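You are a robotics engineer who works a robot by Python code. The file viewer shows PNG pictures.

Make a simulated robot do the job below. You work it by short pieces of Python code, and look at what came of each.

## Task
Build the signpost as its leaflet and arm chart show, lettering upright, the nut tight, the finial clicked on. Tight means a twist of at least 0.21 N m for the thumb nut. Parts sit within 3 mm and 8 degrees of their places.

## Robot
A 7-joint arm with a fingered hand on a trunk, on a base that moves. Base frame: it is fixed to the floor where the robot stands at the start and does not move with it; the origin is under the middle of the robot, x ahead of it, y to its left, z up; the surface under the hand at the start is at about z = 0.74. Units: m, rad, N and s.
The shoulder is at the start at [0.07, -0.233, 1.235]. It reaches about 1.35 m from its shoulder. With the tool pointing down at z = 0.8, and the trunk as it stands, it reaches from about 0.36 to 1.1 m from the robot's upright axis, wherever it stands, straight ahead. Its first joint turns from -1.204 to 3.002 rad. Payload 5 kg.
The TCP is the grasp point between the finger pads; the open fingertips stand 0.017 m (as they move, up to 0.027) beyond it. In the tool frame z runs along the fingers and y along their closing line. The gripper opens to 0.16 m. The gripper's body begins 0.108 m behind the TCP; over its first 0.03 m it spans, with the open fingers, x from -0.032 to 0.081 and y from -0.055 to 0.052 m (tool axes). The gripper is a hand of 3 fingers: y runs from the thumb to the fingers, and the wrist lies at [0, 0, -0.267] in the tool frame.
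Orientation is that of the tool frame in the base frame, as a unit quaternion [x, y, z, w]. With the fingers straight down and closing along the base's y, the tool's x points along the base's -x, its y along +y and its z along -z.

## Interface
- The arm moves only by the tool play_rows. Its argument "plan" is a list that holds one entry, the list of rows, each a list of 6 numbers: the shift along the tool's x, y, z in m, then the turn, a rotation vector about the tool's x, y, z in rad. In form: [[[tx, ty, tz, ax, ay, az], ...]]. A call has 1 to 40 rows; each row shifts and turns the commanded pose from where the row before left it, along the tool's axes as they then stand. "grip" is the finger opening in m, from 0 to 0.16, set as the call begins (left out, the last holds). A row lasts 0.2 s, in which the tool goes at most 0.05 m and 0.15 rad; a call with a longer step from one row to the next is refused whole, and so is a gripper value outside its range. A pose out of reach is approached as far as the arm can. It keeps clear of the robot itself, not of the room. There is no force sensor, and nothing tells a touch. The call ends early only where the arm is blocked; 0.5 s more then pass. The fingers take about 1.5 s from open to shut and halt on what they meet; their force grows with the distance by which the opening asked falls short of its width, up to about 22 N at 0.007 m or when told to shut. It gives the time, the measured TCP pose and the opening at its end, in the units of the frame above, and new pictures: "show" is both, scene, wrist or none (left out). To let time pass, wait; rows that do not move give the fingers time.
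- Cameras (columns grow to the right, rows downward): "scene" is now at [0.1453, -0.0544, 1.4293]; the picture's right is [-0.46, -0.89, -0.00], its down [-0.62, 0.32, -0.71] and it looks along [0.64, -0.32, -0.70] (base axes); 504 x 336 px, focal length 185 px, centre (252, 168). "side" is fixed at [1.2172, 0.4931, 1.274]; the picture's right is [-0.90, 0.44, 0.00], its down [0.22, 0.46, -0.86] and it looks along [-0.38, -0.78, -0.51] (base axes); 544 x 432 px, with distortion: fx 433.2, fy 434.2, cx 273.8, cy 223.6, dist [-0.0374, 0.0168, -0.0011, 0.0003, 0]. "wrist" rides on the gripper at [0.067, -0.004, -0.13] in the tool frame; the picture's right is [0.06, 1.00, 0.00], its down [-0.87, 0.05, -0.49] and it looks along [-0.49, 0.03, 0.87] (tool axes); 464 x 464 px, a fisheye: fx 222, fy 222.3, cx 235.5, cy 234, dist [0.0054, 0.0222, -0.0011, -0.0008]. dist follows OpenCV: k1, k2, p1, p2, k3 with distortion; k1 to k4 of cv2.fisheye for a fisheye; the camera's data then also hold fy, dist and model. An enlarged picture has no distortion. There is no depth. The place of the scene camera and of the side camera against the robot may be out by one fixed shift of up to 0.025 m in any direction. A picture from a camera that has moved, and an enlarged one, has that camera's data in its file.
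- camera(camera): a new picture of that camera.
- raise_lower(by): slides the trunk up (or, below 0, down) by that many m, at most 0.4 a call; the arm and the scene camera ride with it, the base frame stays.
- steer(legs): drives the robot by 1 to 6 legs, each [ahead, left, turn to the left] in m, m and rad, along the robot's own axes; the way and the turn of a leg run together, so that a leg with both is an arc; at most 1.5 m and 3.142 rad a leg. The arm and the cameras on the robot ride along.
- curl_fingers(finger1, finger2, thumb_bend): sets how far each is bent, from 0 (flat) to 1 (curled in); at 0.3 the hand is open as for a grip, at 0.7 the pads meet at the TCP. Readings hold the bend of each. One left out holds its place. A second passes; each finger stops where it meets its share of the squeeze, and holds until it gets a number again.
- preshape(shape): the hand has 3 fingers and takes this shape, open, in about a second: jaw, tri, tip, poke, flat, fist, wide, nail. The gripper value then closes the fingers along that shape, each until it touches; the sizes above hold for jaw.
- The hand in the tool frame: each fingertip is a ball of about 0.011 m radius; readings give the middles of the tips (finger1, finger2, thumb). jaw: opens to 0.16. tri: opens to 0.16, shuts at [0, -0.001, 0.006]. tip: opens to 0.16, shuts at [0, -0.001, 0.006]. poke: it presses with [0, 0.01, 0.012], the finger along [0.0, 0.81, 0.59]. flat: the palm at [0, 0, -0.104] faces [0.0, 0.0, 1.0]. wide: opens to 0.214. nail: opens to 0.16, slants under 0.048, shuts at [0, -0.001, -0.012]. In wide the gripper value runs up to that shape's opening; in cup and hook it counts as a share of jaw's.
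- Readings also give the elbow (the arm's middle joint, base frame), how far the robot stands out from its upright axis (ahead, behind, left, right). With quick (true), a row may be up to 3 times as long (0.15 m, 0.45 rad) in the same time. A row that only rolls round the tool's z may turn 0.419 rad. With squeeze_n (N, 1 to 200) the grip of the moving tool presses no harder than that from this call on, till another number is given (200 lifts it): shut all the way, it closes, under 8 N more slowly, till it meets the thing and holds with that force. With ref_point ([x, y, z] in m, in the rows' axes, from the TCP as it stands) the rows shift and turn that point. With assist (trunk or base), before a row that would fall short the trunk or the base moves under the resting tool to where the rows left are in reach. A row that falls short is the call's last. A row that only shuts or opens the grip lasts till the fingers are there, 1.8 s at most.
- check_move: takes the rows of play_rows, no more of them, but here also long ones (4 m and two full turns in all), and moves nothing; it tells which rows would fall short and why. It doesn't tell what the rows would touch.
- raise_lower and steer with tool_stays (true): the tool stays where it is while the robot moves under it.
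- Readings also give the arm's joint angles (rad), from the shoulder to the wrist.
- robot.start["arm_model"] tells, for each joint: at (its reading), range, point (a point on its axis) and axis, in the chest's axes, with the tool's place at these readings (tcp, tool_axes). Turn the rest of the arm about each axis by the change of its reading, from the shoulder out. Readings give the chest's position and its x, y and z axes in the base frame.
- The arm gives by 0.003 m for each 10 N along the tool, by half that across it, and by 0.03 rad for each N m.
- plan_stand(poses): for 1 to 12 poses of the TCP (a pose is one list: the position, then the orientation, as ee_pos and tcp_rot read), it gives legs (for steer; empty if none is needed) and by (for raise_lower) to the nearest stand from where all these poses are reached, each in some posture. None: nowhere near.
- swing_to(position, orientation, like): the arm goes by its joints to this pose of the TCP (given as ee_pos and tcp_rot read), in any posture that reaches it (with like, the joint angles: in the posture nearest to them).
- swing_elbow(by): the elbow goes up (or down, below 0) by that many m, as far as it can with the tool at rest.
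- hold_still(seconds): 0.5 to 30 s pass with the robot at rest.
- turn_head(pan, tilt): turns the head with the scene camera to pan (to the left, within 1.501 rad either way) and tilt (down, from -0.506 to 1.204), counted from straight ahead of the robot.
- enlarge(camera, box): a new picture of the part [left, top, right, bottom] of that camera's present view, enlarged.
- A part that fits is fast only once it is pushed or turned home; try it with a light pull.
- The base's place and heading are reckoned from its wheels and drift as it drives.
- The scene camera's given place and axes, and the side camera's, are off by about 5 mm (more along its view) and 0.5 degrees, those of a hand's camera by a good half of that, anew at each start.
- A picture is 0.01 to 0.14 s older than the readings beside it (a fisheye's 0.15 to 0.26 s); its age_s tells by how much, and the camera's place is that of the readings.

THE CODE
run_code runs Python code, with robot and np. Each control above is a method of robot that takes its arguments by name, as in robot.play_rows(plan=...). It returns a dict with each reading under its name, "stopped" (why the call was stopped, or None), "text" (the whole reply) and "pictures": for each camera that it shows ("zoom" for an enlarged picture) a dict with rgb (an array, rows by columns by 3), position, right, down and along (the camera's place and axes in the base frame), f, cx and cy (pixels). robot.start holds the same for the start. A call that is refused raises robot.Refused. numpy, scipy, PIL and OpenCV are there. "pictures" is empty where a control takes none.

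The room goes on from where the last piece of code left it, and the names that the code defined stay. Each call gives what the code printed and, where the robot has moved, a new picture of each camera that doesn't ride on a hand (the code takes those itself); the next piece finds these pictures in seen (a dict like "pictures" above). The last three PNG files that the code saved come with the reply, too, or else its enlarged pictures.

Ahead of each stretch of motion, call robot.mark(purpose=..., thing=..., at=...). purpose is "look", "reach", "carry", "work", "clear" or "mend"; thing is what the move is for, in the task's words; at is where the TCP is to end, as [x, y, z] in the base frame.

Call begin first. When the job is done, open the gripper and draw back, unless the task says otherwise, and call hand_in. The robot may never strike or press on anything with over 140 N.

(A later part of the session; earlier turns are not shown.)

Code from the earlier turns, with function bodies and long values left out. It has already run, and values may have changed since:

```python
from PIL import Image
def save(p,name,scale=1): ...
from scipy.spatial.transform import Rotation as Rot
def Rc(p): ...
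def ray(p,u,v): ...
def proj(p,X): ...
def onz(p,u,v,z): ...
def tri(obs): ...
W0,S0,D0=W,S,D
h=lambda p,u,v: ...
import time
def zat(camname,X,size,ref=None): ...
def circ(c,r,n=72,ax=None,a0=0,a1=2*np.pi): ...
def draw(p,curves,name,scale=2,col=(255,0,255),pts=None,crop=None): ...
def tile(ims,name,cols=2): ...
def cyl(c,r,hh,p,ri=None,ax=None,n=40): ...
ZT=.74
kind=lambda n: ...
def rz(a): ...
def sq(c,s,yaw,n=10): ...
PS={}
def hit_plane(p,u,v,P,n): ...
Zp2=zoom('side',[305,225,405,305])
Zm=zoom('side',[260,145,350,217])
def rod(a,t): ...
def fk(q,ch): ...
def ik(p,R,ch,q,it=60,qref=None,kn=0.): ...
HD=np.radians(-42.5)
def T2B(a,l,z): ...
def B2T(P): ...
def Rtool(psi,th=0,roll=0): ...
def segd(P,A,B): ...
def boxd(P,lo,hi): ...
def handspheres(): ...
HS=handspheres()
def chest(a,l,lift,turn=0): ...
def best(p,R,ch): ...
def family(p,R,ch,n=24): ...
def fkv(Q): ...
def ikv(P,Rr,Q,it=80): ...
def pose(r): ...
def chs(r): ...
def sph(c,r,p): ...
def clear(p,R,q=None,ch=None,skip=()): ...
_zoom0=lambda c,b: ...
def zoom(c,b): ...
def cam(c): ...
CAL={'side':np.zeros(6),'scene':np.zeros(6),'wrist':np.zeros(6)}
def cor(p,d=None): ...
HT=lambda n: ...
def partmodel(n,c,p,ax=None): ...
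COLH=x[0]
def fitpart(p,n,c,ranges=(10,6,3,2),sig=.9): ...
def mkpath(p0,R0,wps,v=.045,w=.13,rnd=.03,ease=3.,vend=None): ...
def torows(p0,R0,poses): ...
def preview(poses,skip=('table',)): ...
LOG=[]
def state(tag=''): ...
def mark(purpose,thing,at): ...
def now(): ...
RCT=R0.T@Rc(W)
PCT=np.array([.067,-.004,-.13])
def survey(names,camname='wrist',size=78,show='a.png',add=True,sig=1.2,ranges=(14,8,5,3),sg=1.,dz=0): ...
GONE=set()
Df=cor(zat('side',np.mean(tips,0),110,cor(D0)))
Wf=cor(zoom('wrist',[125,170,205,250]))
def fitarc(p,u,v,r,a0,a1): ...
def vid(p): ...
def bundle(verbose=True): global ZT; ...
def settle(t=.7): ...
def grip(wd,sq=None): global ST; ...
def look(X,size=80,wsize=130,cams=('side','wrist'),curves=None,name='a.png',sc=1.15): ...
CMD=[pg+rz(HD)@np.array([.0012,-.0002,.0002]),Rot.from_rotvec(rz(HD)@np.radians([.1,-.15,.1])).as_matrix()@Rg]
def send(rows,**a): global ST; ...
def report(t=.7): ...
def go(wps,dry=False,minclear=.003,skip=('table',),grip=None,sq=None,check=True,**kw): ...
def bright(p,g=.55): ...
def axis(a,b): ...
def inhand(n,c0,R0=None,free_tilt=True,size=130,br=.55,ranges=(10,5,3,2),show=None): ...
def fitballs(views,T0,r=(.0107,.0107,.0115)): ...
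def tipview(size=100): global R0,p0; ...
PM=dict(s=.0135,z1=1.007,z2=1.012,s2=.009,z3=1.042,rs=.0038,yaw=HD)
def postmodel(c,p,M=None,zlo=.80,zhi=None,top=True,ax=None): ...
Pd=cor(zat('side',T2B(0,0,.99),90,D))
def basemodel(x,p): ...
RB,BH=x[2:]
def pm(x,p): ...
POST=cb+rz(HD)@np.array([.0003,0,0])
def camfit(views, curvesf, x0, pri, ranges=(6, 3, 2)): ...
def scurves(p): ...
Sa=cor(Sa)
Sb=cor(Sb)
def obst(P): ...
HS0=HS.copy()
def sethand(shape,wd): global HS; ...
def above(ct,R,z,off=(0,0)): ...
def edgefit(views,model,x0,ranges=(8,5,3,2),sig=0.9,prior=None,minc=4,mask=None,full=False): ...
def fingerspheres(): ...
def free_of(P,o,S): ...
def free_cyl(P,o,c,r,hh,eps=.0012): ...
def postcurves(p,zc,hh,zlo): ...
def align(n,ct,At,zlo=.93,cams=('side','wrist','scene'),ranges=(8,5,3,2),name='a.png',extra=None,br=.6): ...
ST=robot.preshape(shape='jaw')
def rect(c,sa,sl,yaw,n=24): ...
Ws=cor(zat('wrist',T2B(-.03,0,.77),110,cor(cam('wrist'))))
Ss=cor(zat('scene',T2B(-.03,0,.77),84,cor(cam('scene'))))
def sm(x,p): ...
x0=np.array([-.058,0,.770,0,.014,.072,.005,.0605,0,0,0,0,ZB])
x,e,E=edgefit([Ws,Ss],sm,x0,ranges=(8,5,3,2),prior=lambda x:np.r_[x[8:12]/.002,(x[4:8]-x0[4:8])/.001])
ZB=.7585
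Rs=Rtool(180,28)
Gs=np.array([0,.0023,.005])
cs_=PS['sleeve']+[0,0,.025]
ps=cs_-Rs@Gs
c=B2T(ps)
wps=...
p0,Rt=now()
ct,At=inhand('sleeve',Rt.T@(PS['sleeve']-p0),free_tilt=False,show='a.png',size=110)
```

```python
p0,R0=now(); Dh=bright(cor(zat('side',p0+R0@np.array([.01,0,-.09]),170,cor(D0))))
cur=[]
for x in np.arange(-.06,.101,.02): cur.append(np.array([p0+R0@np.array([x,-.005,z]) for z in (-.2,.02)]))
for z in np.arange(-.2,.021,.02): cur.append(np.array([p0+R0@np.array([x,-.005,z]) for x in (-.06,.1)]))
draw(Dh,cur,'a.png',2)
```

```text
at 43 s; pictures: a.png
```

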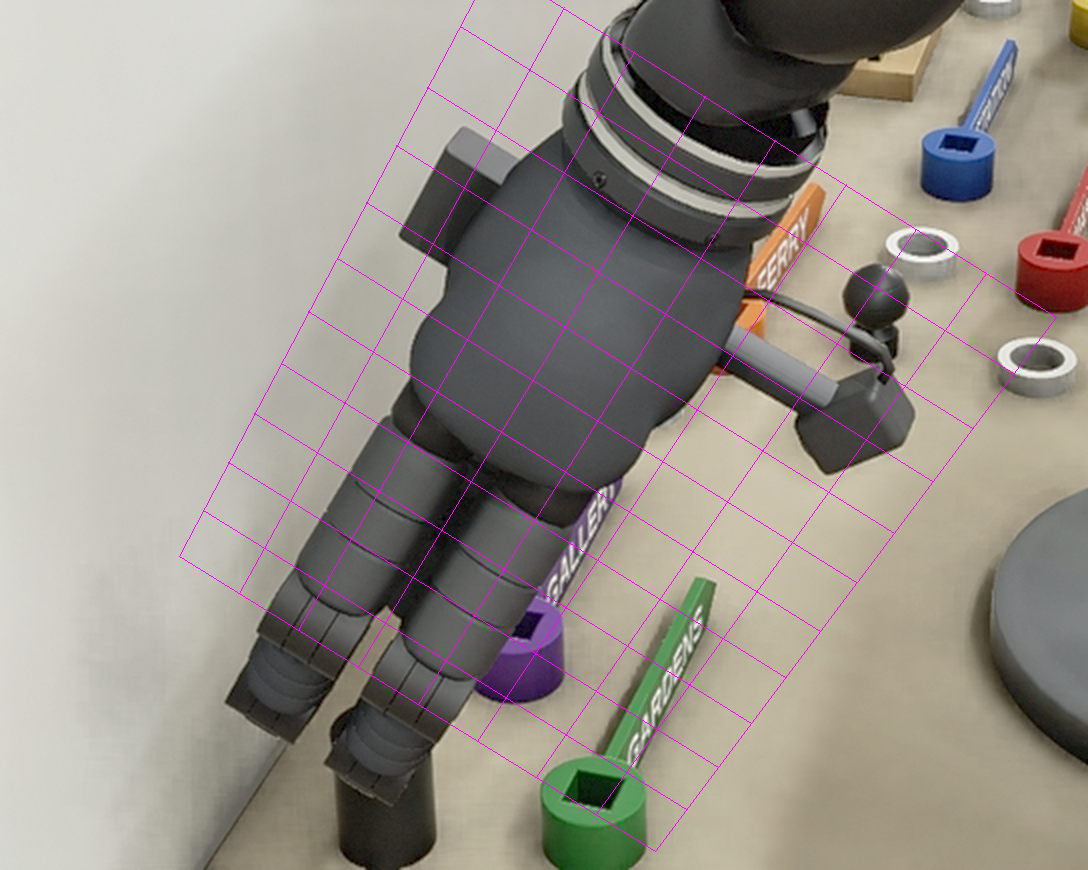

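```python
HS0=np.vstack([HS0[[i for i in range(len(HS0)) if HS0[i,0]<.07]],[(-.041,-.01,-.125,.009),(-.041,-.01,-.143,.009),(.07,-.004,-.139,.0145),(.045,-.004,-.14,.008)]]); sethand('jaw',.044)
def cmdframe(ct): return CMD[0]+CMD[1]@ct
cw=cmdframe(ct); print(B2T(cw),B2T(PS['sleeve']))
Rs=Rtool(180,30); ps=cw+[0,0,.0245]-Rs@Gs
go([(ps+[0,0,.02],Rs),(ps,Rs)],v=.018,ease=2.5,rnd=.008)
ct,At=inhand('sleeve',Rs.T@(cw-ps),free_tilt=False,size=110)
print('want',Rs.T@(cw-ps)*1000)
grip(0,sq=10); GONE.add('sleeve')
ct,At=inhand('sleeve',ct,size=110)
mark('carry','sleeve (step 3)',T2B(0,0,.80))
go([(CMD[0]+rz(HD)@np.array([-.005,0,.025]),CMD[1])],v=.012,ease=2)
ct,At=inhand('sleeve',ct,R0=At,size=110,show='b.png',ranges=(16,10,5,3,2))
V=look(cmdframe(ct)+[0,0,.02],size=100,wsize=170)
```

```text
[0.2338 0.1667 0.741 ] [0.232  0.1667 0.7397]
rows 5 clear (0.019, 'wall', array([0.231, 0.164, 0.781])) margin 0.47 end q [-0.68  1.82  0.14  1.75 -0.79 -0.38  1.15] e 0.0
t 44.5 cmd [0.2313 0.1644 0.7699] grip 0.0428 q [-0.68  1.83  0.14  1.75 -0.79 -0.39  1.15] read-cmd [-1.5 -0.3 -0.6] [-1.2 -0.5 -1.7] deg [-0.19  0.28  0.13]
inhand [11.3   2.11 27.45] axis lean a,l deg [ 0.4 -0. ] e 0.25
want [12.25    2.3    26.2176]
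t 46.2 grip 0.0199 bend [0.64, 0.64, 0.66] tips [[15.7, 21.6, 5.9], [-16.0, 21.6, 6.3], [-0.5, -20.4, 5.6]] tcp [0.2297 0.1644 0.7694] None
inhand [ 8.82  1.46 31.24] axis lean a,l deg [0.3 4.1] e 0.69
rows 5 clear (0.02, 'wall', array([0.231, 0.164, 0.773])) margin 0.48 end q [-0.58  1.81  0.11  1.77 -0.86 -0.39  1.15] e 0.0
t 47.5 cmd [0.2263 0.1644 0.7949] grip 0.0199 q [-0.58  1.8   0.11  1.77 -0.85 -0.39  1.15] read-cmd [-1.7 -0.2 -0.4] [-1.9 -0.5 -1.4] deg [-0.1   0.3   0.16]
inhand [ 9.76  3.95 26.49] axis lean a,l deg [-2.7  0.9] e 0.26
at 48 s; pictures: scene, side, b.png, a.png
```

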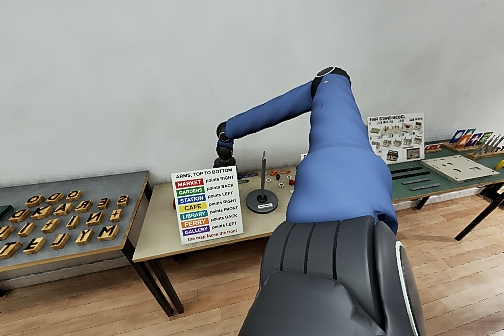

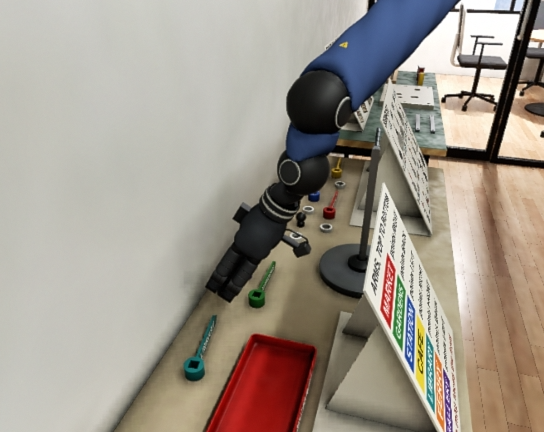

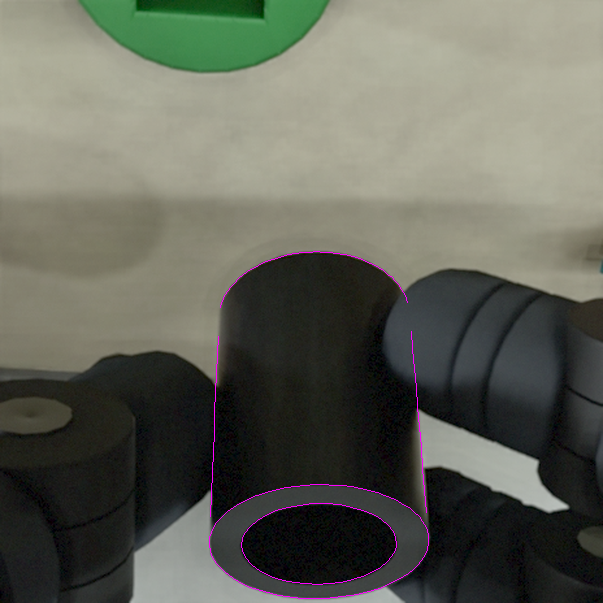

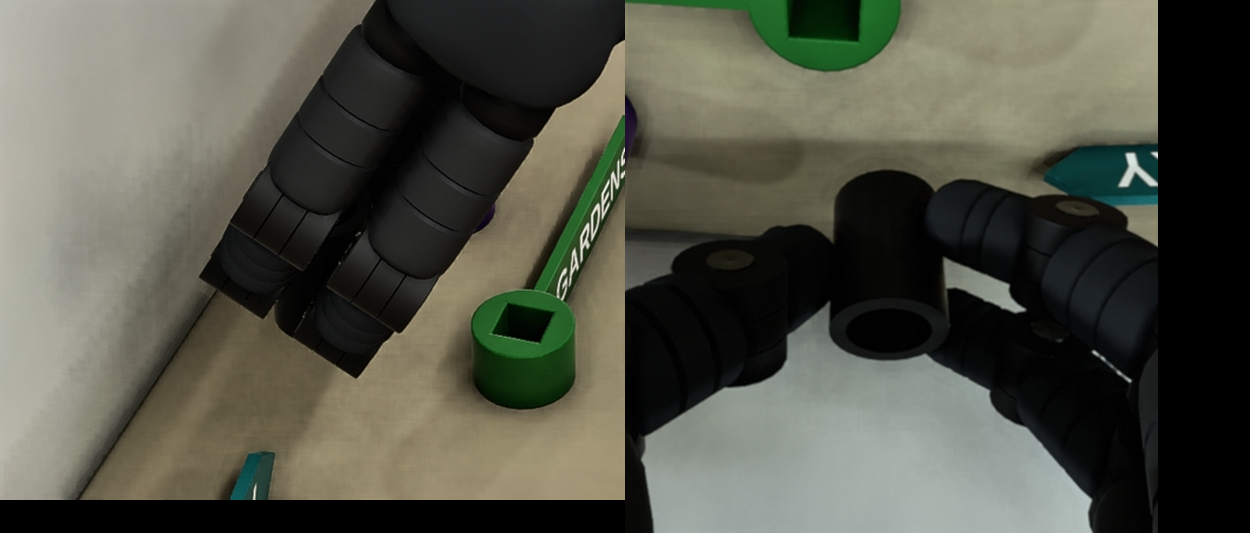

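```python
def upright(R,At):
    z=(R@At)[:,2]; v=np.cross(z,[0,0,1.]); return Rot.from_rotvec(v/np.linalg.norm(v)*np.arcsin(np.linalg.norm(v))).as_matrix()@R
sethand('jaw',.02)
Rg=upright(CMD[1],At); c=B2T(CMD[0])
go([(T2B(c[0]-.03,c[1]-.01,.90),Rg),(T2B(.12,.10,1.09),Rg),(above(ct,Rg,1.07),Rg),(above(ct,Rg,1.052),Rg)],rnd=.04)
ct,At=inhand('sleeve',ct,R0=At,size=110)
c,A=align('sleeve',ct,At,cams=('side','wrist'))
```

```text
rows 14 clear (0.017, 'post', array([-0.003, -0.004,  1.08 ])) margin 0.2 end q [ 0.77  2.26 -0.8   2.31 -1.12 -0.02  1.21] e 0.0
t 51.8 cmd [-0.0033 -0.0044  1.08  ] grip 0.02 q [ 0.67  2.32 -0.79  2.31 -1.   -0.01  1.22] read-cmd [1.7 1.2 0.6] [ 2.5 -0.2  0.1] deg [-0.15  0.42  0.21]
inhand [ 8.88  4.16 26.9 ] axis lean a,l deg [-1.  -0.8] e 0.3
part offset a,l mm [ 1.19 -0.02] z 1.0532 lean deg [-0.9 -0.6] yaw 42.0 e 0.38 shifts [ 1.5  1.3 -0.9] [0. 0. 0.] [179, 170]
at 52 s; pictures: scene, side, a.png
```

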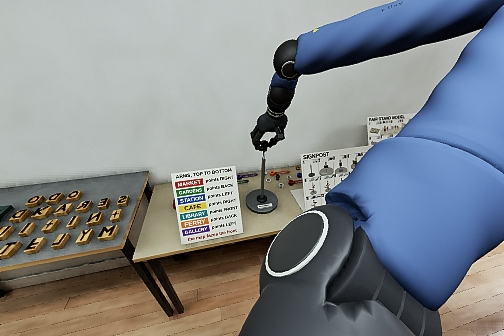

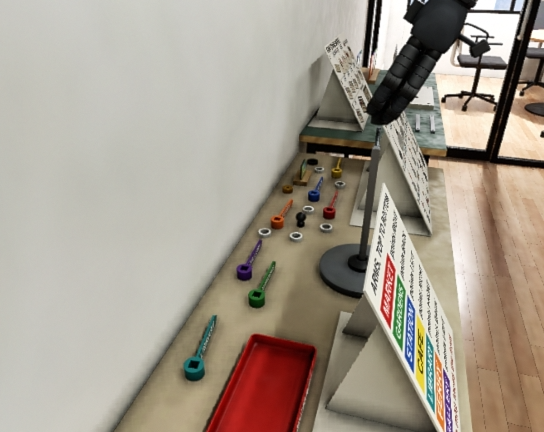

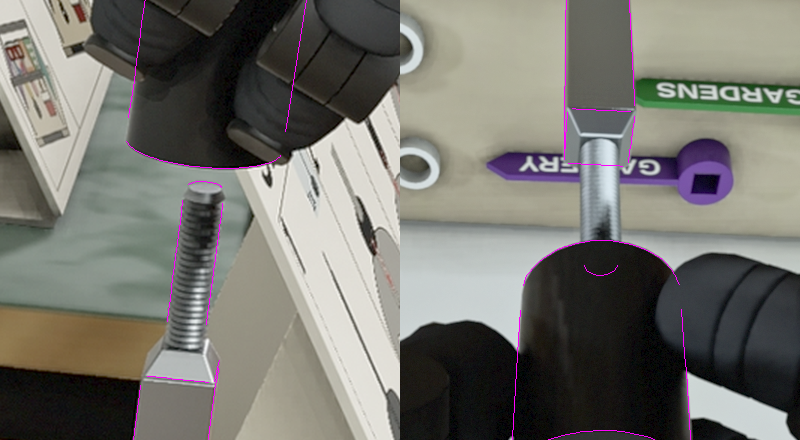

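```python
def corrected(c,A,z,yaw=None,gain=1.,off=(0,0)):
    zz=A[:,2]; v=np.cross(zz,[0,0,1.]); dR=Rot.from_rotvec(gain*v).as_matrix()
    if yaw is not None:
        A2=dR@A; dy=(yaw-np.arctan2(A2[1,0],A2[0,0])+np.pi)%(2*np.pi)-np.pi; dR=rz(dy)@dR
    return T2B(off[0],off[1],z)+dR@(CMD[0]-c),dR@CMD[1]
pA,RA=corrected(c,A,1.047); pB,RB_=corrected(c,A,1.018)
go([(pA,RA),(pB,RB_)],v=.012,ease=2,rnd=0,skip=('table','post'))
ct,At=inhand('sleeve',ct,R0=At,size=110)
c,A=align('sleeve',ct,At)
```

```text
rows 5 clear (0.095, 'chart', array([-0.004, -0.004,  1.045])) margin 0.19 end q [ 0.66  2.29 -0.84  2.32 -0.99 -0.07  1.23] e 0.0
t 53.2 cmd [-0.0041 -0.004   1.0449] grip 0.0196 q [ 0.66  2.28 -0.84  2.32 -0.98 -0.07  1.22] read-cmd [ 1.7 -0.7 -0.3] [ 1.8  0.8 -1.3] deg [ 0.09  0.18 -0.02]
inhand [ 9.    4.26 26.63] axis lean a,l deg [-0.3 -1. ] e 0.3
part offset a,l mm [-1.08  0.14] z 1.0163 lean deg [-0.2 -1. ] yaw 42.0 e 0.26 shifts [ 2.1 -0.5  0.5] [0.6 0.1 0.4] [153, 224, 273]
at 53 s; pictures: scene, side, a.png
```

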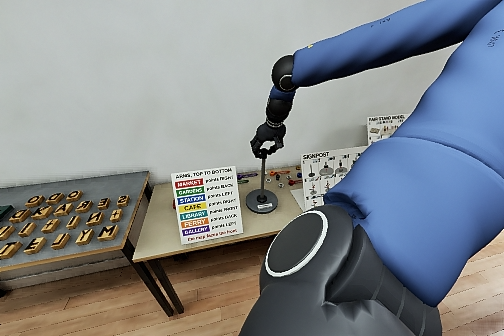

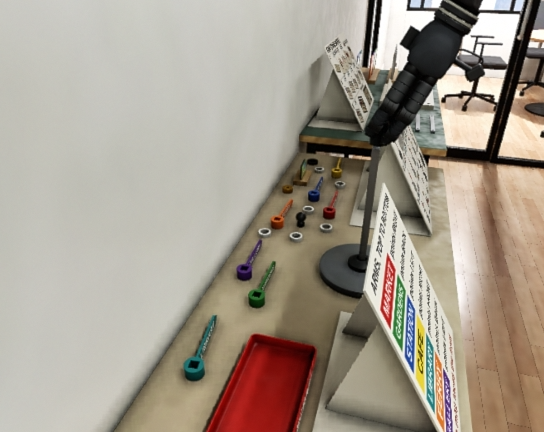

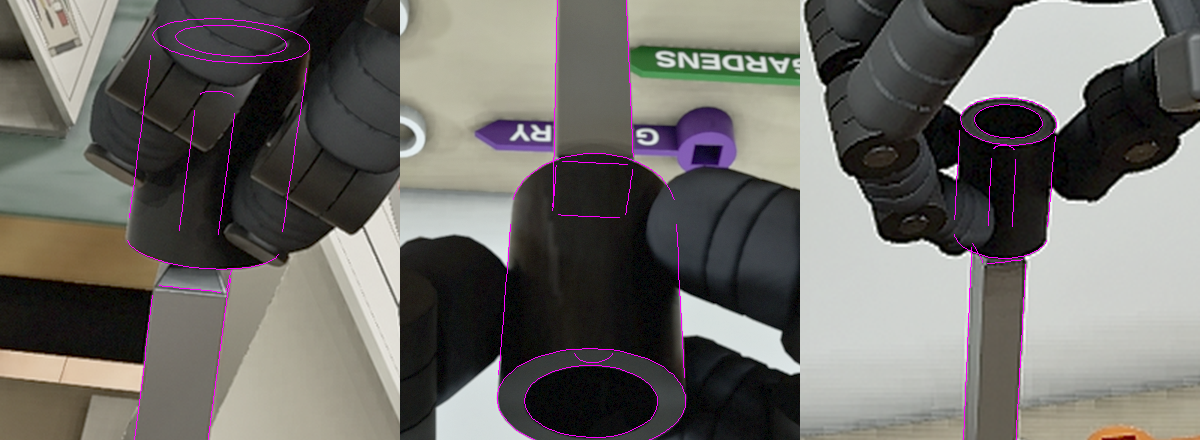

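```python
pA,RA=corrected(c,A,1.013,off=(-.0003,0)); pB,RB_=corrected(c,A,.955,off=(-.0003,0))
go([(pA,RA),(pB,RB_)],v=.011,ease=2,rnd=0,skip=('table','post'))
ct,At=inhand('sleeve',ct,R0=At,size=110)
V=look(T2B(-.02,0,1.02),size=130,wsize=200,cams=('side','wrist'))
print(np.degrees(np.arccos(-At[2,2])))
```

```text
rows 8 clear (0.066, 'chart', array([-0.003, -0.004,  0.984])) margin 0.18 end q [ 0.63  2.22 -0.93  2.33 -0.95 -0.19  1.22] e 0.0
t 55.0 cmd [-0.0033 -0.0037  0.9837] grip 0.0195 q [ 0.64  2.22 -0.93  2.33 -0.95 -0.18  1.22] read-cmd [ 1.  -1.4  0.4] [ 0.4 -0.7 -0.6] deg [0.14 0.33 0.05]
inhand [ 8.9   4.61 26.47] axis lean a,l deg [-0.3  0.4] e 0.38
25.37510606795714
at 55 s; pictures: scene, side, a.png
```

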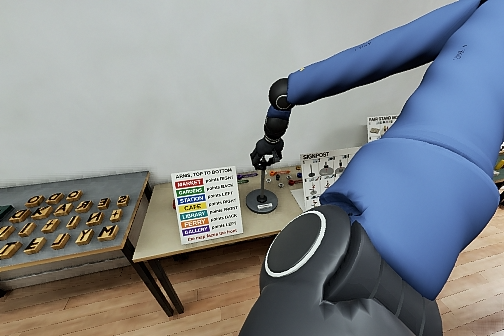

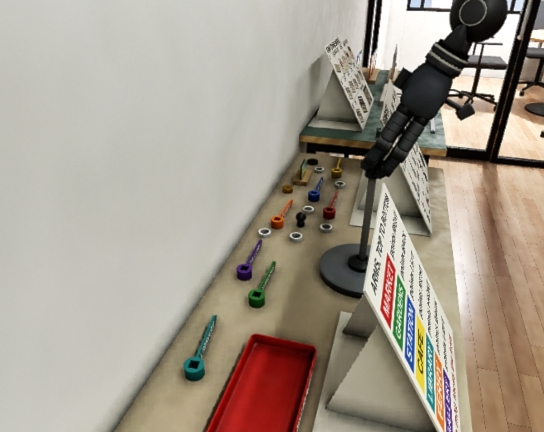

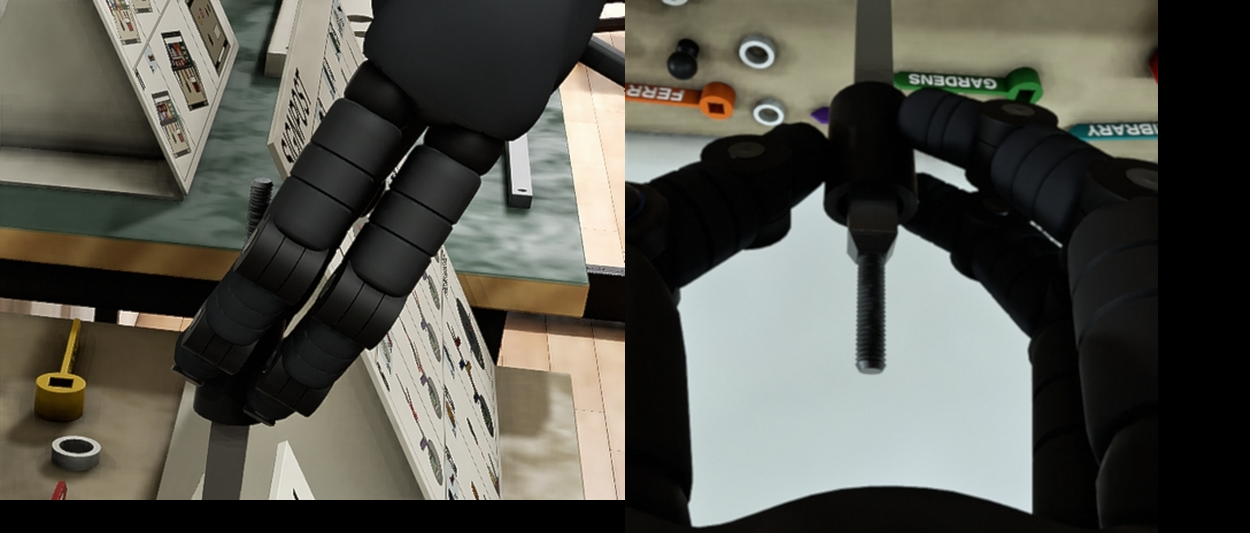

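```python
cm=cmdframe(ct+At[:,2]*.02); dR=Rot.from_rotvec(rz(HD)@np.array([0,-np.radians(1.2),0])).as_matrix()
Rn=dR@CMD[1]; pn=cm+dR@(CMD[0]-cm); print(B2T(pn),np.degrees(np.arccos(-Rn[2,2])))
go([(pn-[0,0,.02],Rn),(pn-[0,0,.065],Rn)],v=.015,ease=2,rnd=0,skip=('table','post'))
ct,At=inhand('sleeve',ct,R0=At,size=110)
V=look(T2B(-.02,0,1.0),size=130,wsize=200,cams=('side',),sc=1.5)
```

```text
[-0.0034 -0.0037  0.9836] 27.173258468695533
rows 7 clear (0.062, 'chart', array([-0.003, -0.004,  0.954])) margin 0.18 end q [ 0.63  2.14 -1.05  2.33 -0.87 -0.34  1.2 ] e 0.0
t 56.8 cmd [-0.0034 -0.0037  0.9186] grip 0.0208 q [ 0.62  2.14 -1.05  2.32 -0.87 -0.34  1.19] read-cmd [ 1.1 -1.4 -0.3] [ 2.  -0.7 -0.3] deg [-0.09  0.23  0.08]
inhand [ 9.57  4.76 25.84] axis lean a,l deg [ 0.2 -0.1] e 0.36
at 57 s; pictures: scene, side, a.png
```

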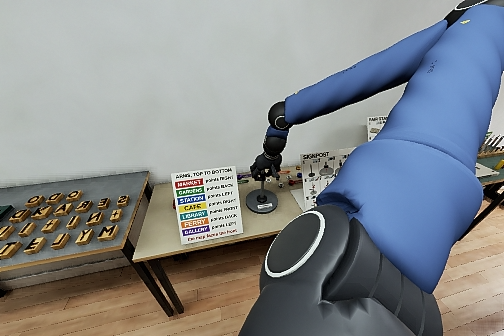

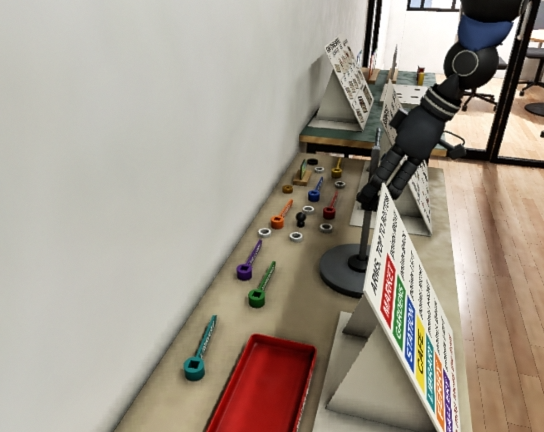

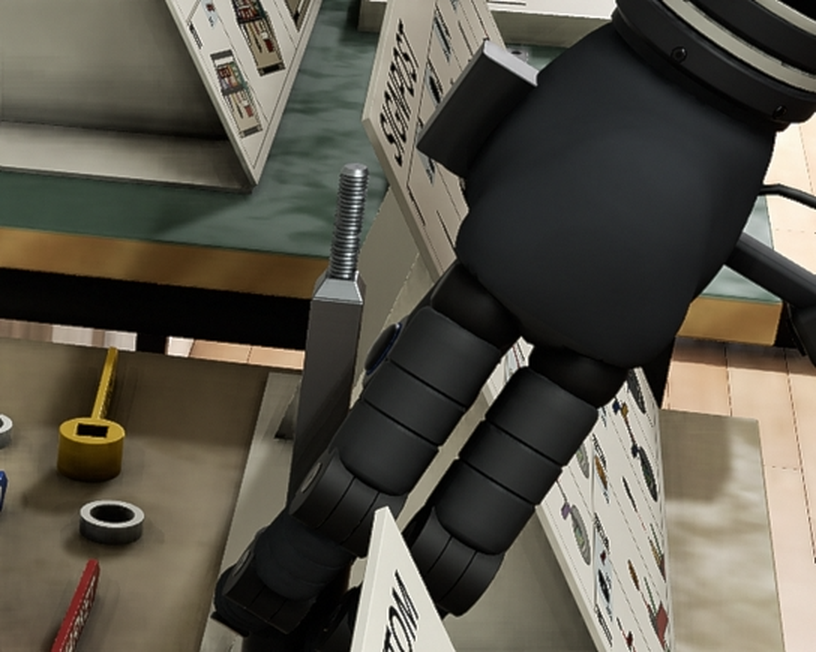

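```python
cw=cmdframe(ct); dz=ZB+COLH+.0005-cw[2]; print(B2T(cw),dz)
go([(CMD[0]+[0,0,dz],CMD[1])],v=.02,ease=3,skip=('table','post'))
ct,At=inhand('sleeve',ct,R0=At,size=110)
mark('clear','sleeve (step 3)',CMD[0])
grip(.05); sethand('jaw',.05)
V=look(T2B(0,0,.79),size=90,wsize=200,cams=('side','wrist','scene'),curves=lambda p:partmodel('sleeve',T2B(0,0,ZB+COLH),p),sc=1)
```

```text
[-0.0001  0.0007  0.8912] -0.11620000783196716
rows 9 clear (0.062, 'chart', array([-0.003, -0.004,  0.914])) margin 0.19 end q [ 0.59  2.   -1.24  2.27 -0.7  -0.52  1.12] e 0.0
t 59.0 cmd [-0.0034 -0.0037  0.8024] grip 0.0192 q [ 0.58  2.   -1.23  2.26 -0.7  -0.52  1.12] read-cmd [1.2 0.3 0.6] [1.5 0.4 0.6] deg [-0.09  0.29  0.06]
inhand [ 9.52  4.4  25.7 ] axis lean a,l deg [-0.5  0.2] e 0.38
t 60.5 grip 0.0487 bend [0.58, 0.58, 0.58] tips [[14.8, 35.0, 6.5], [-15.9, 34.4, 6.4], [0.1, -37.1, 5.7]] tcp [-0.0019 -0.003   0.8028] None
at 60 s; pictures: scene, side, a.png
```

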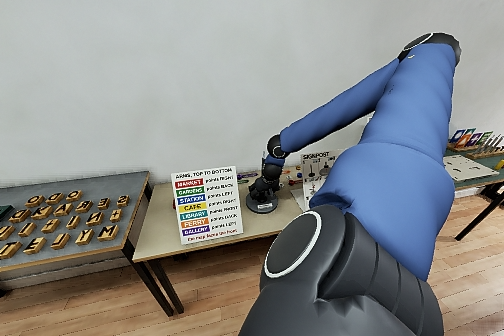

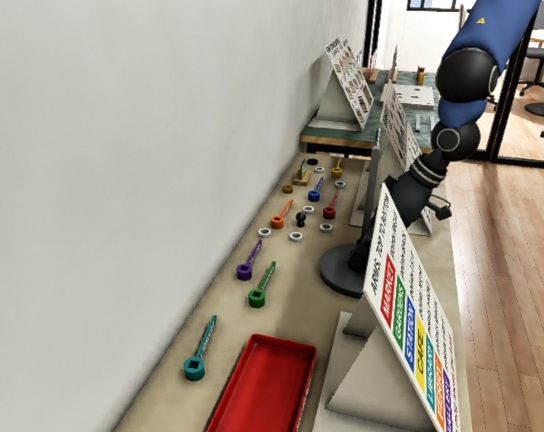

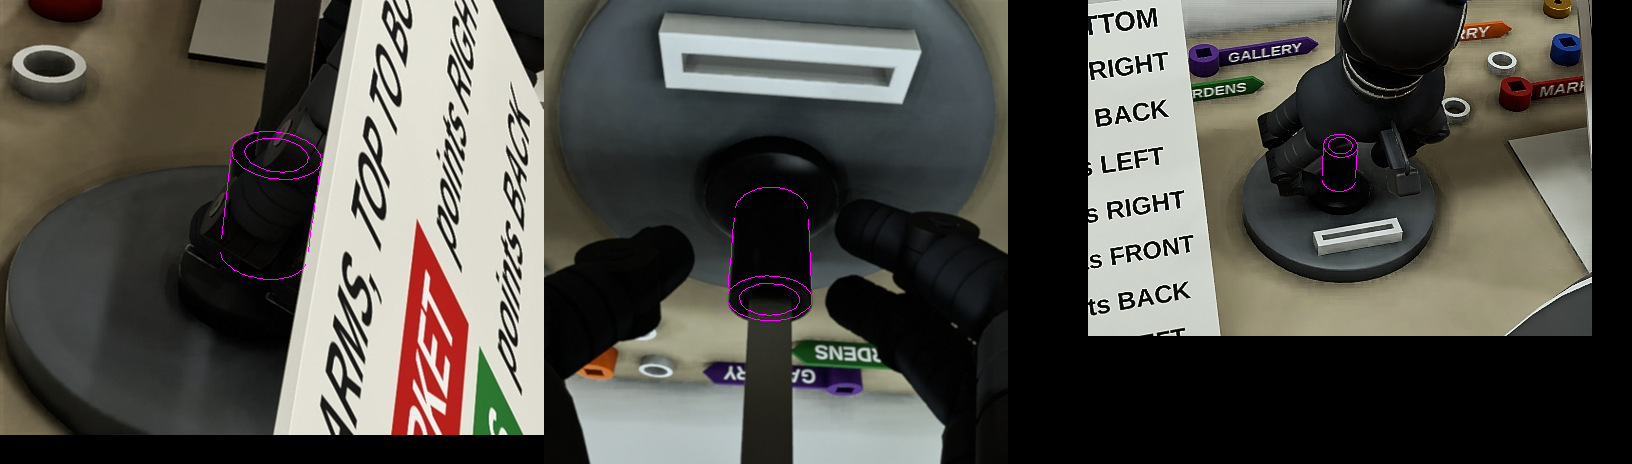

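```python
Zm=cor(Zm); Df=cor(Df)
MP=dict(w=.059,t=.0045,h=.047)
def mapcurves(c,A,p,zlo=0.,M=None):
    """c: bottom centre; A: columns normal(+a), width(+l), up"""
    M=M or MP; d=A.T@(p['position']-c)-[0,0,M['h']/2]; H=np.array([M['t'],M['w'],M['h']])/2; out=[]
    vis=lambda ax,s:s*d[ax]>H[ax]
    for ax in range(3):
        o=[k for k in range(3) if k!=ax]
        for s1 in(-1,1):
            for s2 in(-1,1):
                if vis(o[0],s1) or vis(o[1],s2):
                    a=np.zeros(3); a[o[0]]=s1*H[o[0]]; a[o[1]]=s2*H[o[1]]; b=a.copy(); a[ax]=-H[ax]*.92; b[ax]=H[ax]*.92; a[2]+=H[2]; b[2]+=H[2]
                    if b[2]<zlo: continue
                    a[2]=max(a[2],zlo)
                    out.append(c+np.linspace(a,b,[5,30,24][ax])@A.T)
    return out
def mm(x,p):
    M=dict(w=x[3],t=x[4],h=x[5]); return mapcurves(T2B(x[0],x[1],ZT+.003),rz(HD+x[2]),p,.013,M)
for c_ in [(401,481),(564,497)]: print(B2T(onz(*h(Zm,*c_),ZT)))
print('block top',B2T(hit_plane(Zm,401/2,430/2,onz(*h(Zm,401,481),ZT),rz(HD)[:,1])))
b=onz(*h(Zm,490,421),ZT+.0135); print('near bottom',B2T(b),'near top',B2T(hit_plane(Zm,496/2,264/2,b,rz(HD)[:,1])))
tz=hit_plane(Zm,496/2,264/2,b,rz(HD)[:,1]); f=onz(*h(Zm,540,171.5),tz[2]); print('far top',B2T(f))
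x0=np.array([B2T(b)[0]/2+B2T(f)[0]/2,B2T(b)[1]-.0295,0.01,.059,.0045,tz[2]-ZT-.003])
x,e,E=edgefit([Zm],mm,x0,ranges=(4,3,2),prior=lambda x:np.r_[(x[3]-.059)/.0003,(x[1]-x0[1])/.0005]); print(x,e); MAP0=x
draw(Zm,mm(x,Zm),'a.png',2,crop=(350,120,750,520))
pD=LOG[0][2] if False else None
pw=Wf['raw']; Rt=Rc(pw)@RCT.T; pt=pw['position']-Rt@PCT
for n,uv,xx in [('thumb PIP',(55,118),-.0145),('thumb PIP outer',(-12,118),-.012),('thumb DIP',(160,316),-.0125),('f PIP',(862,337),-.028),('f PIP outer',(936,337),-.028),('f DIP',(798,524),-.027)]:
    print(n,(Rt.T@(hit_plane(*h(Df,*uv),pt+Rt@[xx,0,0],Rt[:,0])-pt)*1000).round(1))
```

```text
[ 0.2348 -0.362   0.7397]
[ 0.1957 -0.3649  0.7397]
block top [ 0.2351 -0.362   0.7529]
near bottom [ 0.2161 -0.3728  0.7532] near top [ 0.2161 -0.3728  0.7934]
far top [ 0.2193 -0.4317  0.7934]
[ 0.2178 -0.4023  0.0543  0.059   0.0045  0.0507] 0.20514707277623814
thumb PIP [-14.5 -68.7 -57.1]
thumb PIP outer [-12.  -81.4 -52.4]
thumb DIP [-12.5 -51.6 -18.4]
f PIP [-28.   66.7 -56.1]
f PIP outer [-28.   77.9 -58.9]
f DIP [-27.   59.5 -15.4]
at 60 s; pictures: a.png
```

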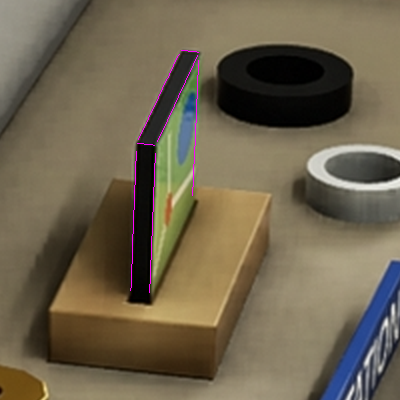

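```python
def sethand(shape,wd):
    global HS
    yt=wd/2+.011; S=[]
    nail=shape=='nail' and wd<.055; zt=-.012 if nail else .006
    yk=min(.054+.48*(yt-.0135)+(.011 if nail else 0),.088)
    for x,s,dk in ((.015,1,-.002),(-.015,1,-.002),(0,-1,0)):
        S+=[(x,s*yt,zt,.011),(x,s*(yt+(.023 if nail else (.018 if s>0 else .011))),zt-(.005 if nail else .021),.0125),(x,s*(yk+dk),-.052 if not nail else -.06,.0128),(x,s*(yk+dk+.031)/2,-.078,.0135)]
    HS=np.vstack([HS0,S])
cmap=T2B(MAP0[0],MAP0[1],ZT+.003); Amap=rz(HD+MAP0[2])
def Rmap(yaw,roll): return rz(yaw)@Rot.from_rotvec(rz(HD)@[0,-np.radians(roll),0]).as_matrix()@Rtool(-90,33)
Gm=np.array([0,0,.006]); gm=np.array([0,-.010,.0365])
Rm=Rmap(MAP0[2],8); pm_=cmap+Amap@gm-Rm@Gm; print(B2T(pm_),-Rm[:,2]@rz(HD))
c=B2T(pm_)
wps=[(T2B(-.05,-.003,.85),CMD[1]),(T2B(-.06,-.03,1.03),Rtool(-150,27)),(T2B(.08,-.13,1.075),Rtool(-100,28)),(T2B(.185,-.37,.96),Rm),(pm_+rz(HD)@[-.006,0,.05],Rm)]
sethand('jaw',.05); go(wps,dry=True,rnd=.035); sethand('jaw',.014); go(wps,dry=True,rnd=.035); print(clear(pm_,Rm,skip=('table',)))
for z in (.80,.85): print(clear(T2B(-.058,-.010,z)-Rmap(0,0)@Gm,Rmap(0,0),skip=('table',)),clear(T2B(-.058,-.010,z)-Rmap(0,0)@Gm,Rmap(0,0),skip=('table','post')))
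Image.new('RGB',(8,8)).save('a.png')
```

```text
[ 0.2178 -0.4156  0.7842] [-0.087  -0.5502  0.8305]
rows 25 clear (-0.003, 'wall', array([ 0.212, -0.416,  0.834])) margin 0.1 end q [ 0.91  1.74 -1.94  0.64 -0.24  1.38 -1.  ] e 0.0
rows 25 clear (-0.004, 'post', array([-0.011, -0.004,  0.81 ])) margin 0.1 end q [ 0.91  1.74 -1.94  0.64 -0.24  1.38 -1.  ] e 0.0
(-0.0, 'wall')
(0.015, 'leaf') (0.015, 'leaf')
(0.016, 'post') (0.022, 'leaf')
at 60 s; pictures: scene, side, a.png
```

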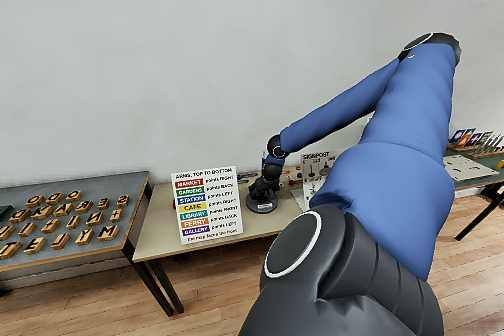

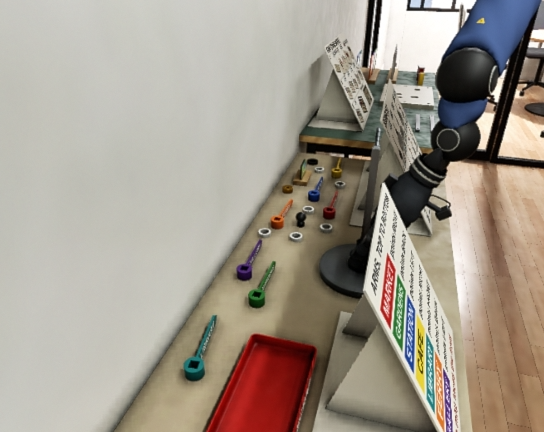

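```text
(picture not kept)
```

```python
Rm=Rmap(MAP0[2],10); pm_=cmap+Amap@gm-Rm@Gm; sethand('jaw',.05)
wps=[(T2B(-.05,-.003,.85),CMD[1]),(T2B(-.06,-.03,1.03),Rtool(-150,27)),(T2B(.08,-.13,1.075),Rtool(-100,28)),(T2B(.175,-.33,.99),Rm),(pm_+rz(HD)@[-.025,0,.085],Rm)]
mark('reach','map (step 4)',pm_)
go(wps,rnd=.035)
W=cor(cam('wrist')); print(B2T(W['position'])); draw(W,mapcurves(cmap,Amap,W,.01,dict(w=.059,t=.0045,h=.0507)),'a.png',2)
```

```text
rows 24 clear (0.014, 'post', array([-0.011, -0.004,  0.81 ])) margin 0.1 end q [ 0.81  1.86 -1.81  0.8  -0.22  1.3  -1.  ] e 0.0
t 65.7 cmd [ 0.1926 -0.4156  0.8692] grip 0.0487 q [ 0.8   1.86 -1.79  0.81 -0.25  1.3  -1.02] read-cmd [ 1.3 -0.3  0. ] [ 2.2 -0.1 -0.8] deg [0.33 0.1  0.03]
[ 0.1957 -0.5483  0.944 ]
at 66 s; pictures: scene, side, a.png
```

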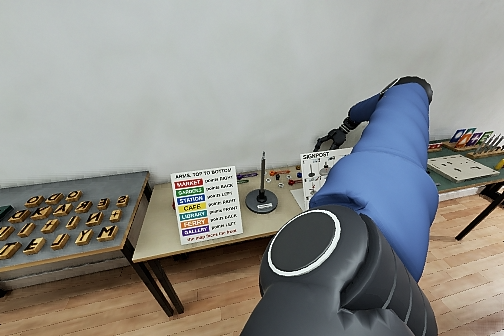

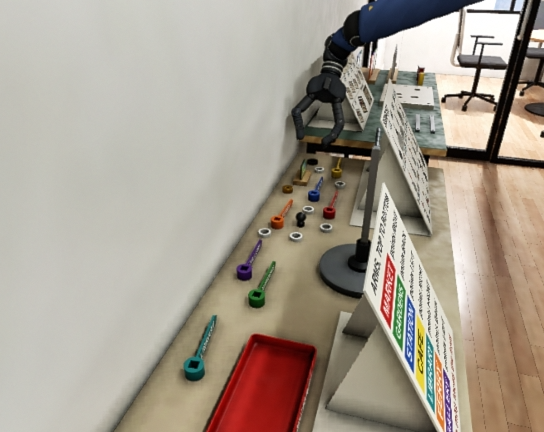

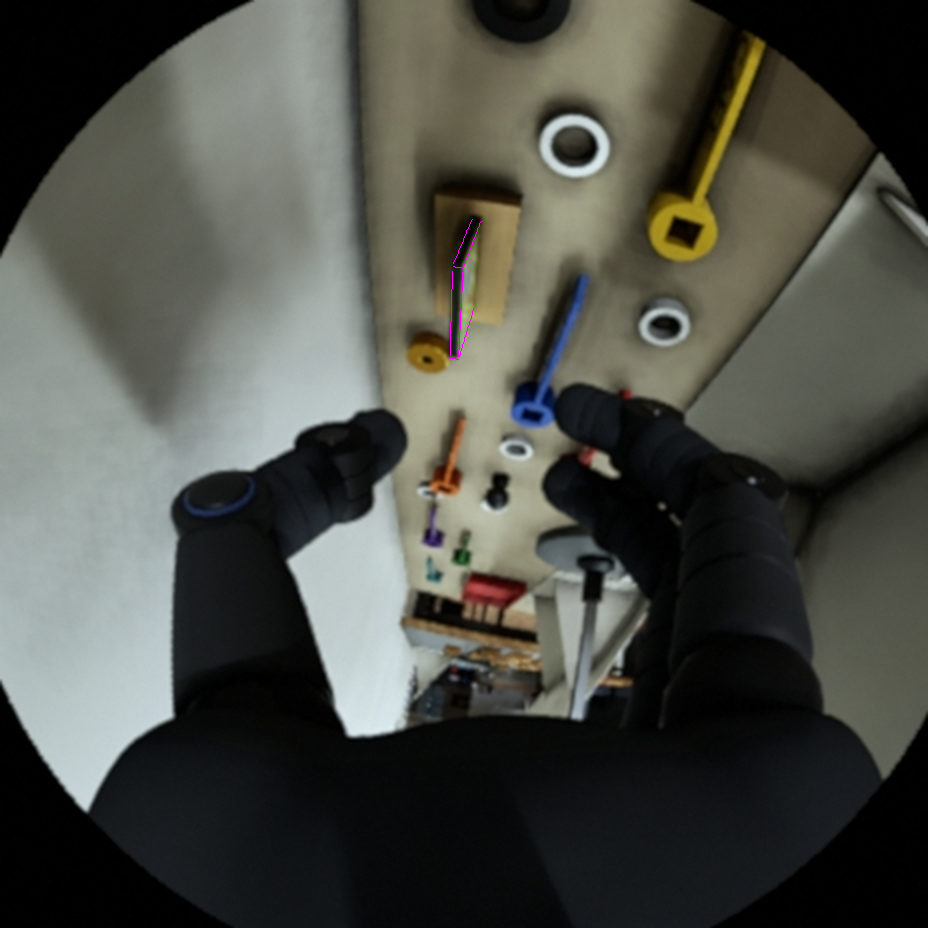

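```python
o=survey(['r1','r2','yellow','blue','nut','r3','orange'],size=80)
bundle()
Wm=cor(zat('wrist',cmap+[0,0,.025],110,cor(cam('wrist')))); Zm=cor(Zm)
def mm2(x,p):
    sh=rz(HD)@x[6:9] if p['cam']=='wrist' else 0
    M=dict(w=x[3],t=x[4],h=x[5]); return mapcurves(T2B(x[0],x[1],ZT+.003)+sh,rz(HD+x[2]),p,.013,M)
x,e,E=edgefit([Zm,Wm],mm2,np.r_[MAP0,0,0,0],ranges=(8,4,3,2),prior=lambda x:x[6:9]/.0007); print(x,e); MAP1=x
Wq=cor(zoom('wrist',[165,255,245,335])); We=cor(zoom('wrist',[140,60,220,140]))
tile([draw(Wm,mm2(x,Wm),None,1.2),draw(Wq,[],None,1.2),draw(We,[],None,1.2)],'b.png',3)
```

```text
r1 [ 0.1839 -0.7477] 0.41
   r2 [ 0.5171 -0.9796] 0.23
   yellow [-0.0188 -0.176 ] 0.63
   blue [ 0.3663 -1.0517] 0.46
   nut [ 0.1833 -1.0656] 0.61
   r3 [ 0.7035 -3.5287] 0.38
   orange [ 0.5366 -4.3107] 0.48
side [-4.8 -7.9  5.4 -2.3  3.1 -4.3] [0.9 0.9 1.5 0.9 1.2 1.3]
scene [-1.3 -3.4  4.7 -0.7  3.3 -5.9] [7.  6.2 2.6 5.4 6.1 2.2]
wrist [-3.3 -0.4 -6.1 -1.8  4.2  1.7] [0.4 0.4 0.7 1.3 1.5 1.5]
old [-0.0055 -0.0053  0.0021] ZT 0.7397 0.0004 rms 0.69
[[ 0.2  0.1  0.1 -1.8  0.4  0.2]
 [-0.  -0.   0.1  0.8 -0.4 -0.3]
 [ 0.5  0.1  0.3 -0.2  1.3  0.2]
 [-0.2  0.3 -0.6 -0.1 -0.3  0.2]
 [-0.1 -0.9 -0.1  1.1 -0.1 -0.1]]
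[('wrist', 'r3', array([-2.1, -2.5])), ('wrist', 'r5', array([-0.4, -3. ]))] [ 0.3  1.2 -0.2 -0.  -0.5  0.1 -0.  -0.2  0.4 -2.1 -0.6  0.6]
[ 0.2176 -0.403   0.0522  0.0594  0.0046  0.0505  0.0001 -0.      0.0002] 0.21646927492433155
at 66 s; pictures: a.png, b.png
```

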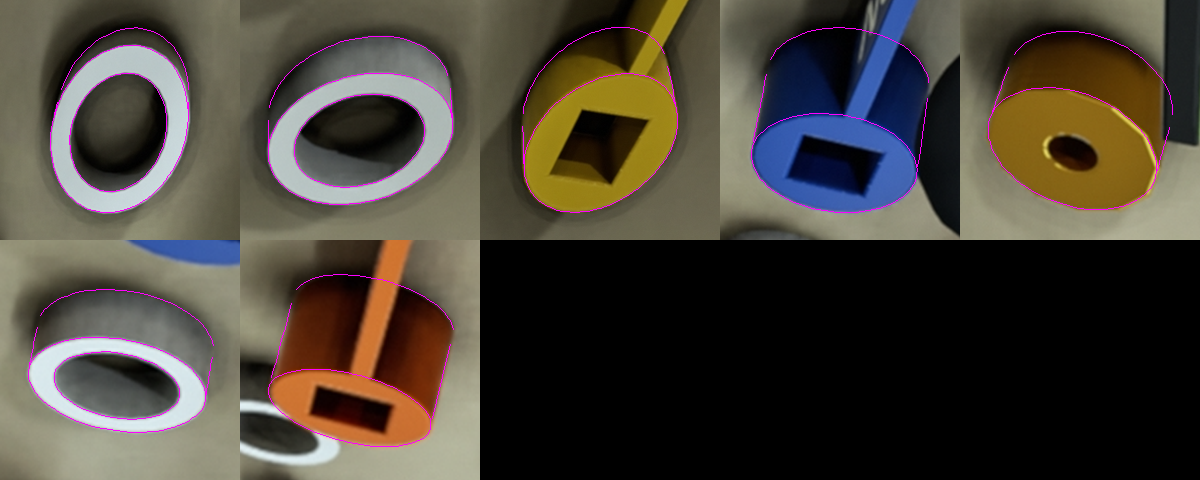

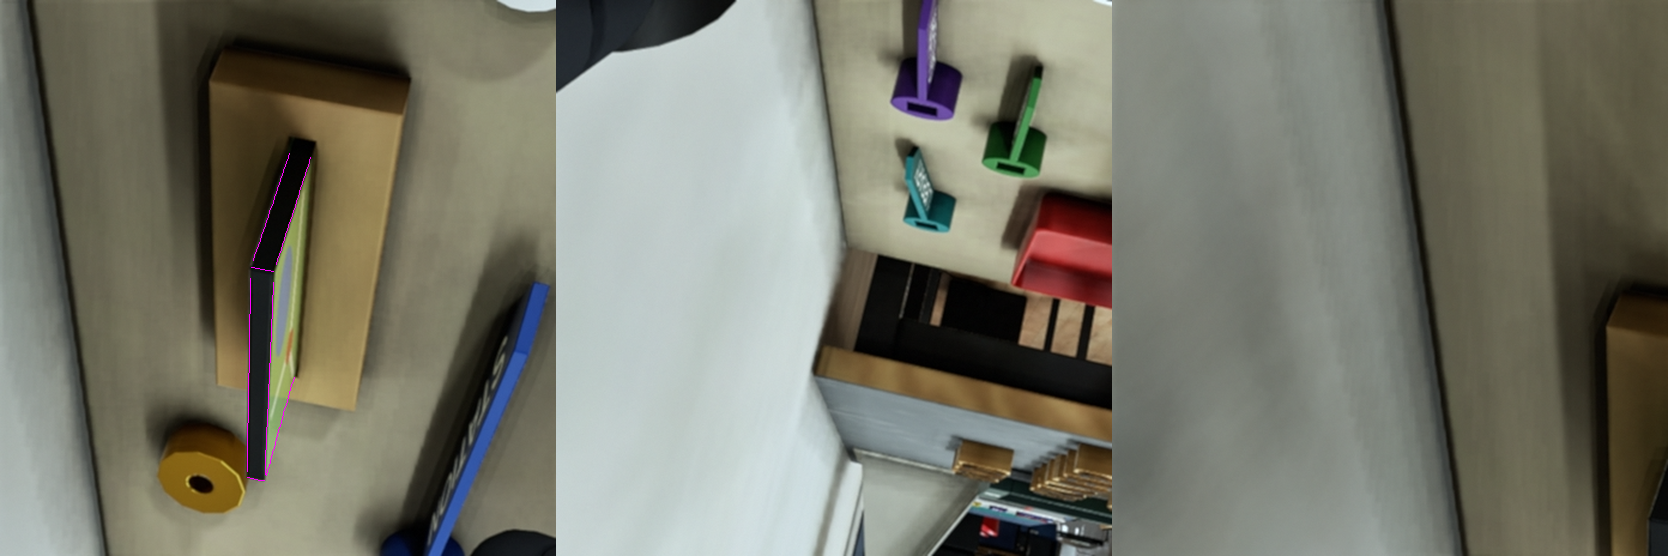

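```python
old=POST.copy(); mapc=T2B(MAP1[0],MAP1[1],ZT+.003)
pb=cor(Zp2); x,e,E=edgefit([pb],basemodel,[*POST[:2],RB,BH],ranges=(4,2,2),prior=lambda x:(x[2:]-[RB,BH])/1e-5); cb=np.r_[x[:2],0]
Pd=cor(Pd); x,e,E=edgefit([Pd],pm,[0,PM['s'],PM['z1'],PM['z3'],.0037],ranges=(4,2,2),prior=lambda x:np.r_[(x[4]-.0037)/1e-6]); print(x)
POST=cb+rz(HD)@np.array([x[0],0,0]); PM.update(z1=x[2],z2=x[2]+.005,z3=x[3]); print('post moved',(POST-old)@rz(HD)*1000)
CAL['scene']=np.array([-0.0026,-0.0075,0.0042,-0.0039,0.0043,-0.0072]); Sa=cor(Sa); Sb=cor(Sb)
x,e,E=camfit([bright(Sa,.8),bright(Sb,.8)],scurves,CAL['scene'],np.full(6,.01),ranges=(3,2)); CAL['scene']=x; print(x,e)
MP=dict(w=.0594,t=.0046,h=.0505); cmap=mapc; Amap=rz(HD+MAP1[2])
p0,Rt=now(); cmd_off=CMD[0]-p0; print('cmd-read',cmd_off@rz(HD)*1000)
Rm=Rmap(MAP1[2],10.5); pm_=cmap+Amap@(gm+[-.001,0,0])-Rm@Gm+cmd_off*.7; sethand('jaw',.013); print(clear(pm_,Rm,skip=('table',)))
go([(pm_+rz(HD)@[-.004,0,.045],Rm),(pm_+[0,0,.03],Rm)],grip=.013,v=.02,ease=2,rnd=.01,minclear=0)
def fitmap(c0,A0,cams=('side','wrist'),zlo=.013,ranges=(8,4,3,2),name='a.png',free=True,sizes={'side':90,'wrist':110,'scene':84}):
    FS=fingerspheres(); V=[bright(cor(zat(cn,c0+A0[:,2]*.025,sizes[cn],cor(cam(cn)))),.7) for cn in cams]
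    sh=lambda x,p:{'side':np.zeros(3),'wrist':x[6:9],'scene':x[9:12]}[p['cam']]
    ps=lambda x:(c0+x[:3],Rot.from_rotvec(x[3:6]).as_matrix()@A0)
    m=lambda x,p:[k+sh(x,p) for k in mapcurves(*ps(x),p,zlo)]
    x,e,E=edgefit(V,m,np.zeros(12),ranges=ranges,prior=lambda x:np.r_[x[:3]/.005,x[3:6]/(.1 if free else .002),x[6:12]/.001],mask=lambda P,p,x:free_of(P,p['position'],FS))
    tile([draw(p,m(x,p),None,1.2) for p in V],name,len(V)); c,A=ps(x); p0,Rt=now()
    ct=Rt.T@(c+x[6:9]-p0); print('map',B2T(c),'rot a,l,z',np.degrees(Rot.from_matrix(rz(HD).T@A).as_rotvec()).round(1),'in tool',(ct*1000).round(1),'e',round(e,2),'shift',(x[6:9]@rz(HD)*1000).round(1)); return c,A,ct,Rt.T@A
c,A,ct,At=fitmap(cmap,Amap,free=False); print(ST['fingertips'])
```

```text
[0.0003 0.0137 1.0096 1.045  0.0037]
post moved [-0.0314  0.0842  0.    ]
[-0.0031 -0.0071  0.0042 -0.0036  0.0048 -0.0068] 0.21368852218658102
cmd-read [-1.2886  0.2768 -0.0035]
(0.005, 'wall')
rows 5 clear (0.005, 'wall', array([ 0.216, -0.416,  0.814])) margin 0.53 end q [ 1.04  1.75 -2.03  0.66 -0.24  1.33 -1.03] e 0.0
t 67.1 cmd [ 0.2155 -0.4162  0.8142] grip 0.0134 q [ 1.11  1.73 -2.11  0.61 -0.23  1.35 -1.03] read-cmd [ 3.9 -2.8 -2.8] [ 4.3 -2.6 -4.6] deg [0.17 0.25 0.22]
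map [ 0.2172 -0.4015  0.7436] rot a,l,z [ 0.1 -0.1  2.8] in tool [21.4 12.7 65.2] e 0.27 shift [0.5 0.3 0.2]
[[0.0151, 0.0164, 0.0062], [-0.0145, 0.0157, 0.0061], [0.0, -0.0152, 0.0036]]
at 67 s; pictures: scene, side, a.png
```

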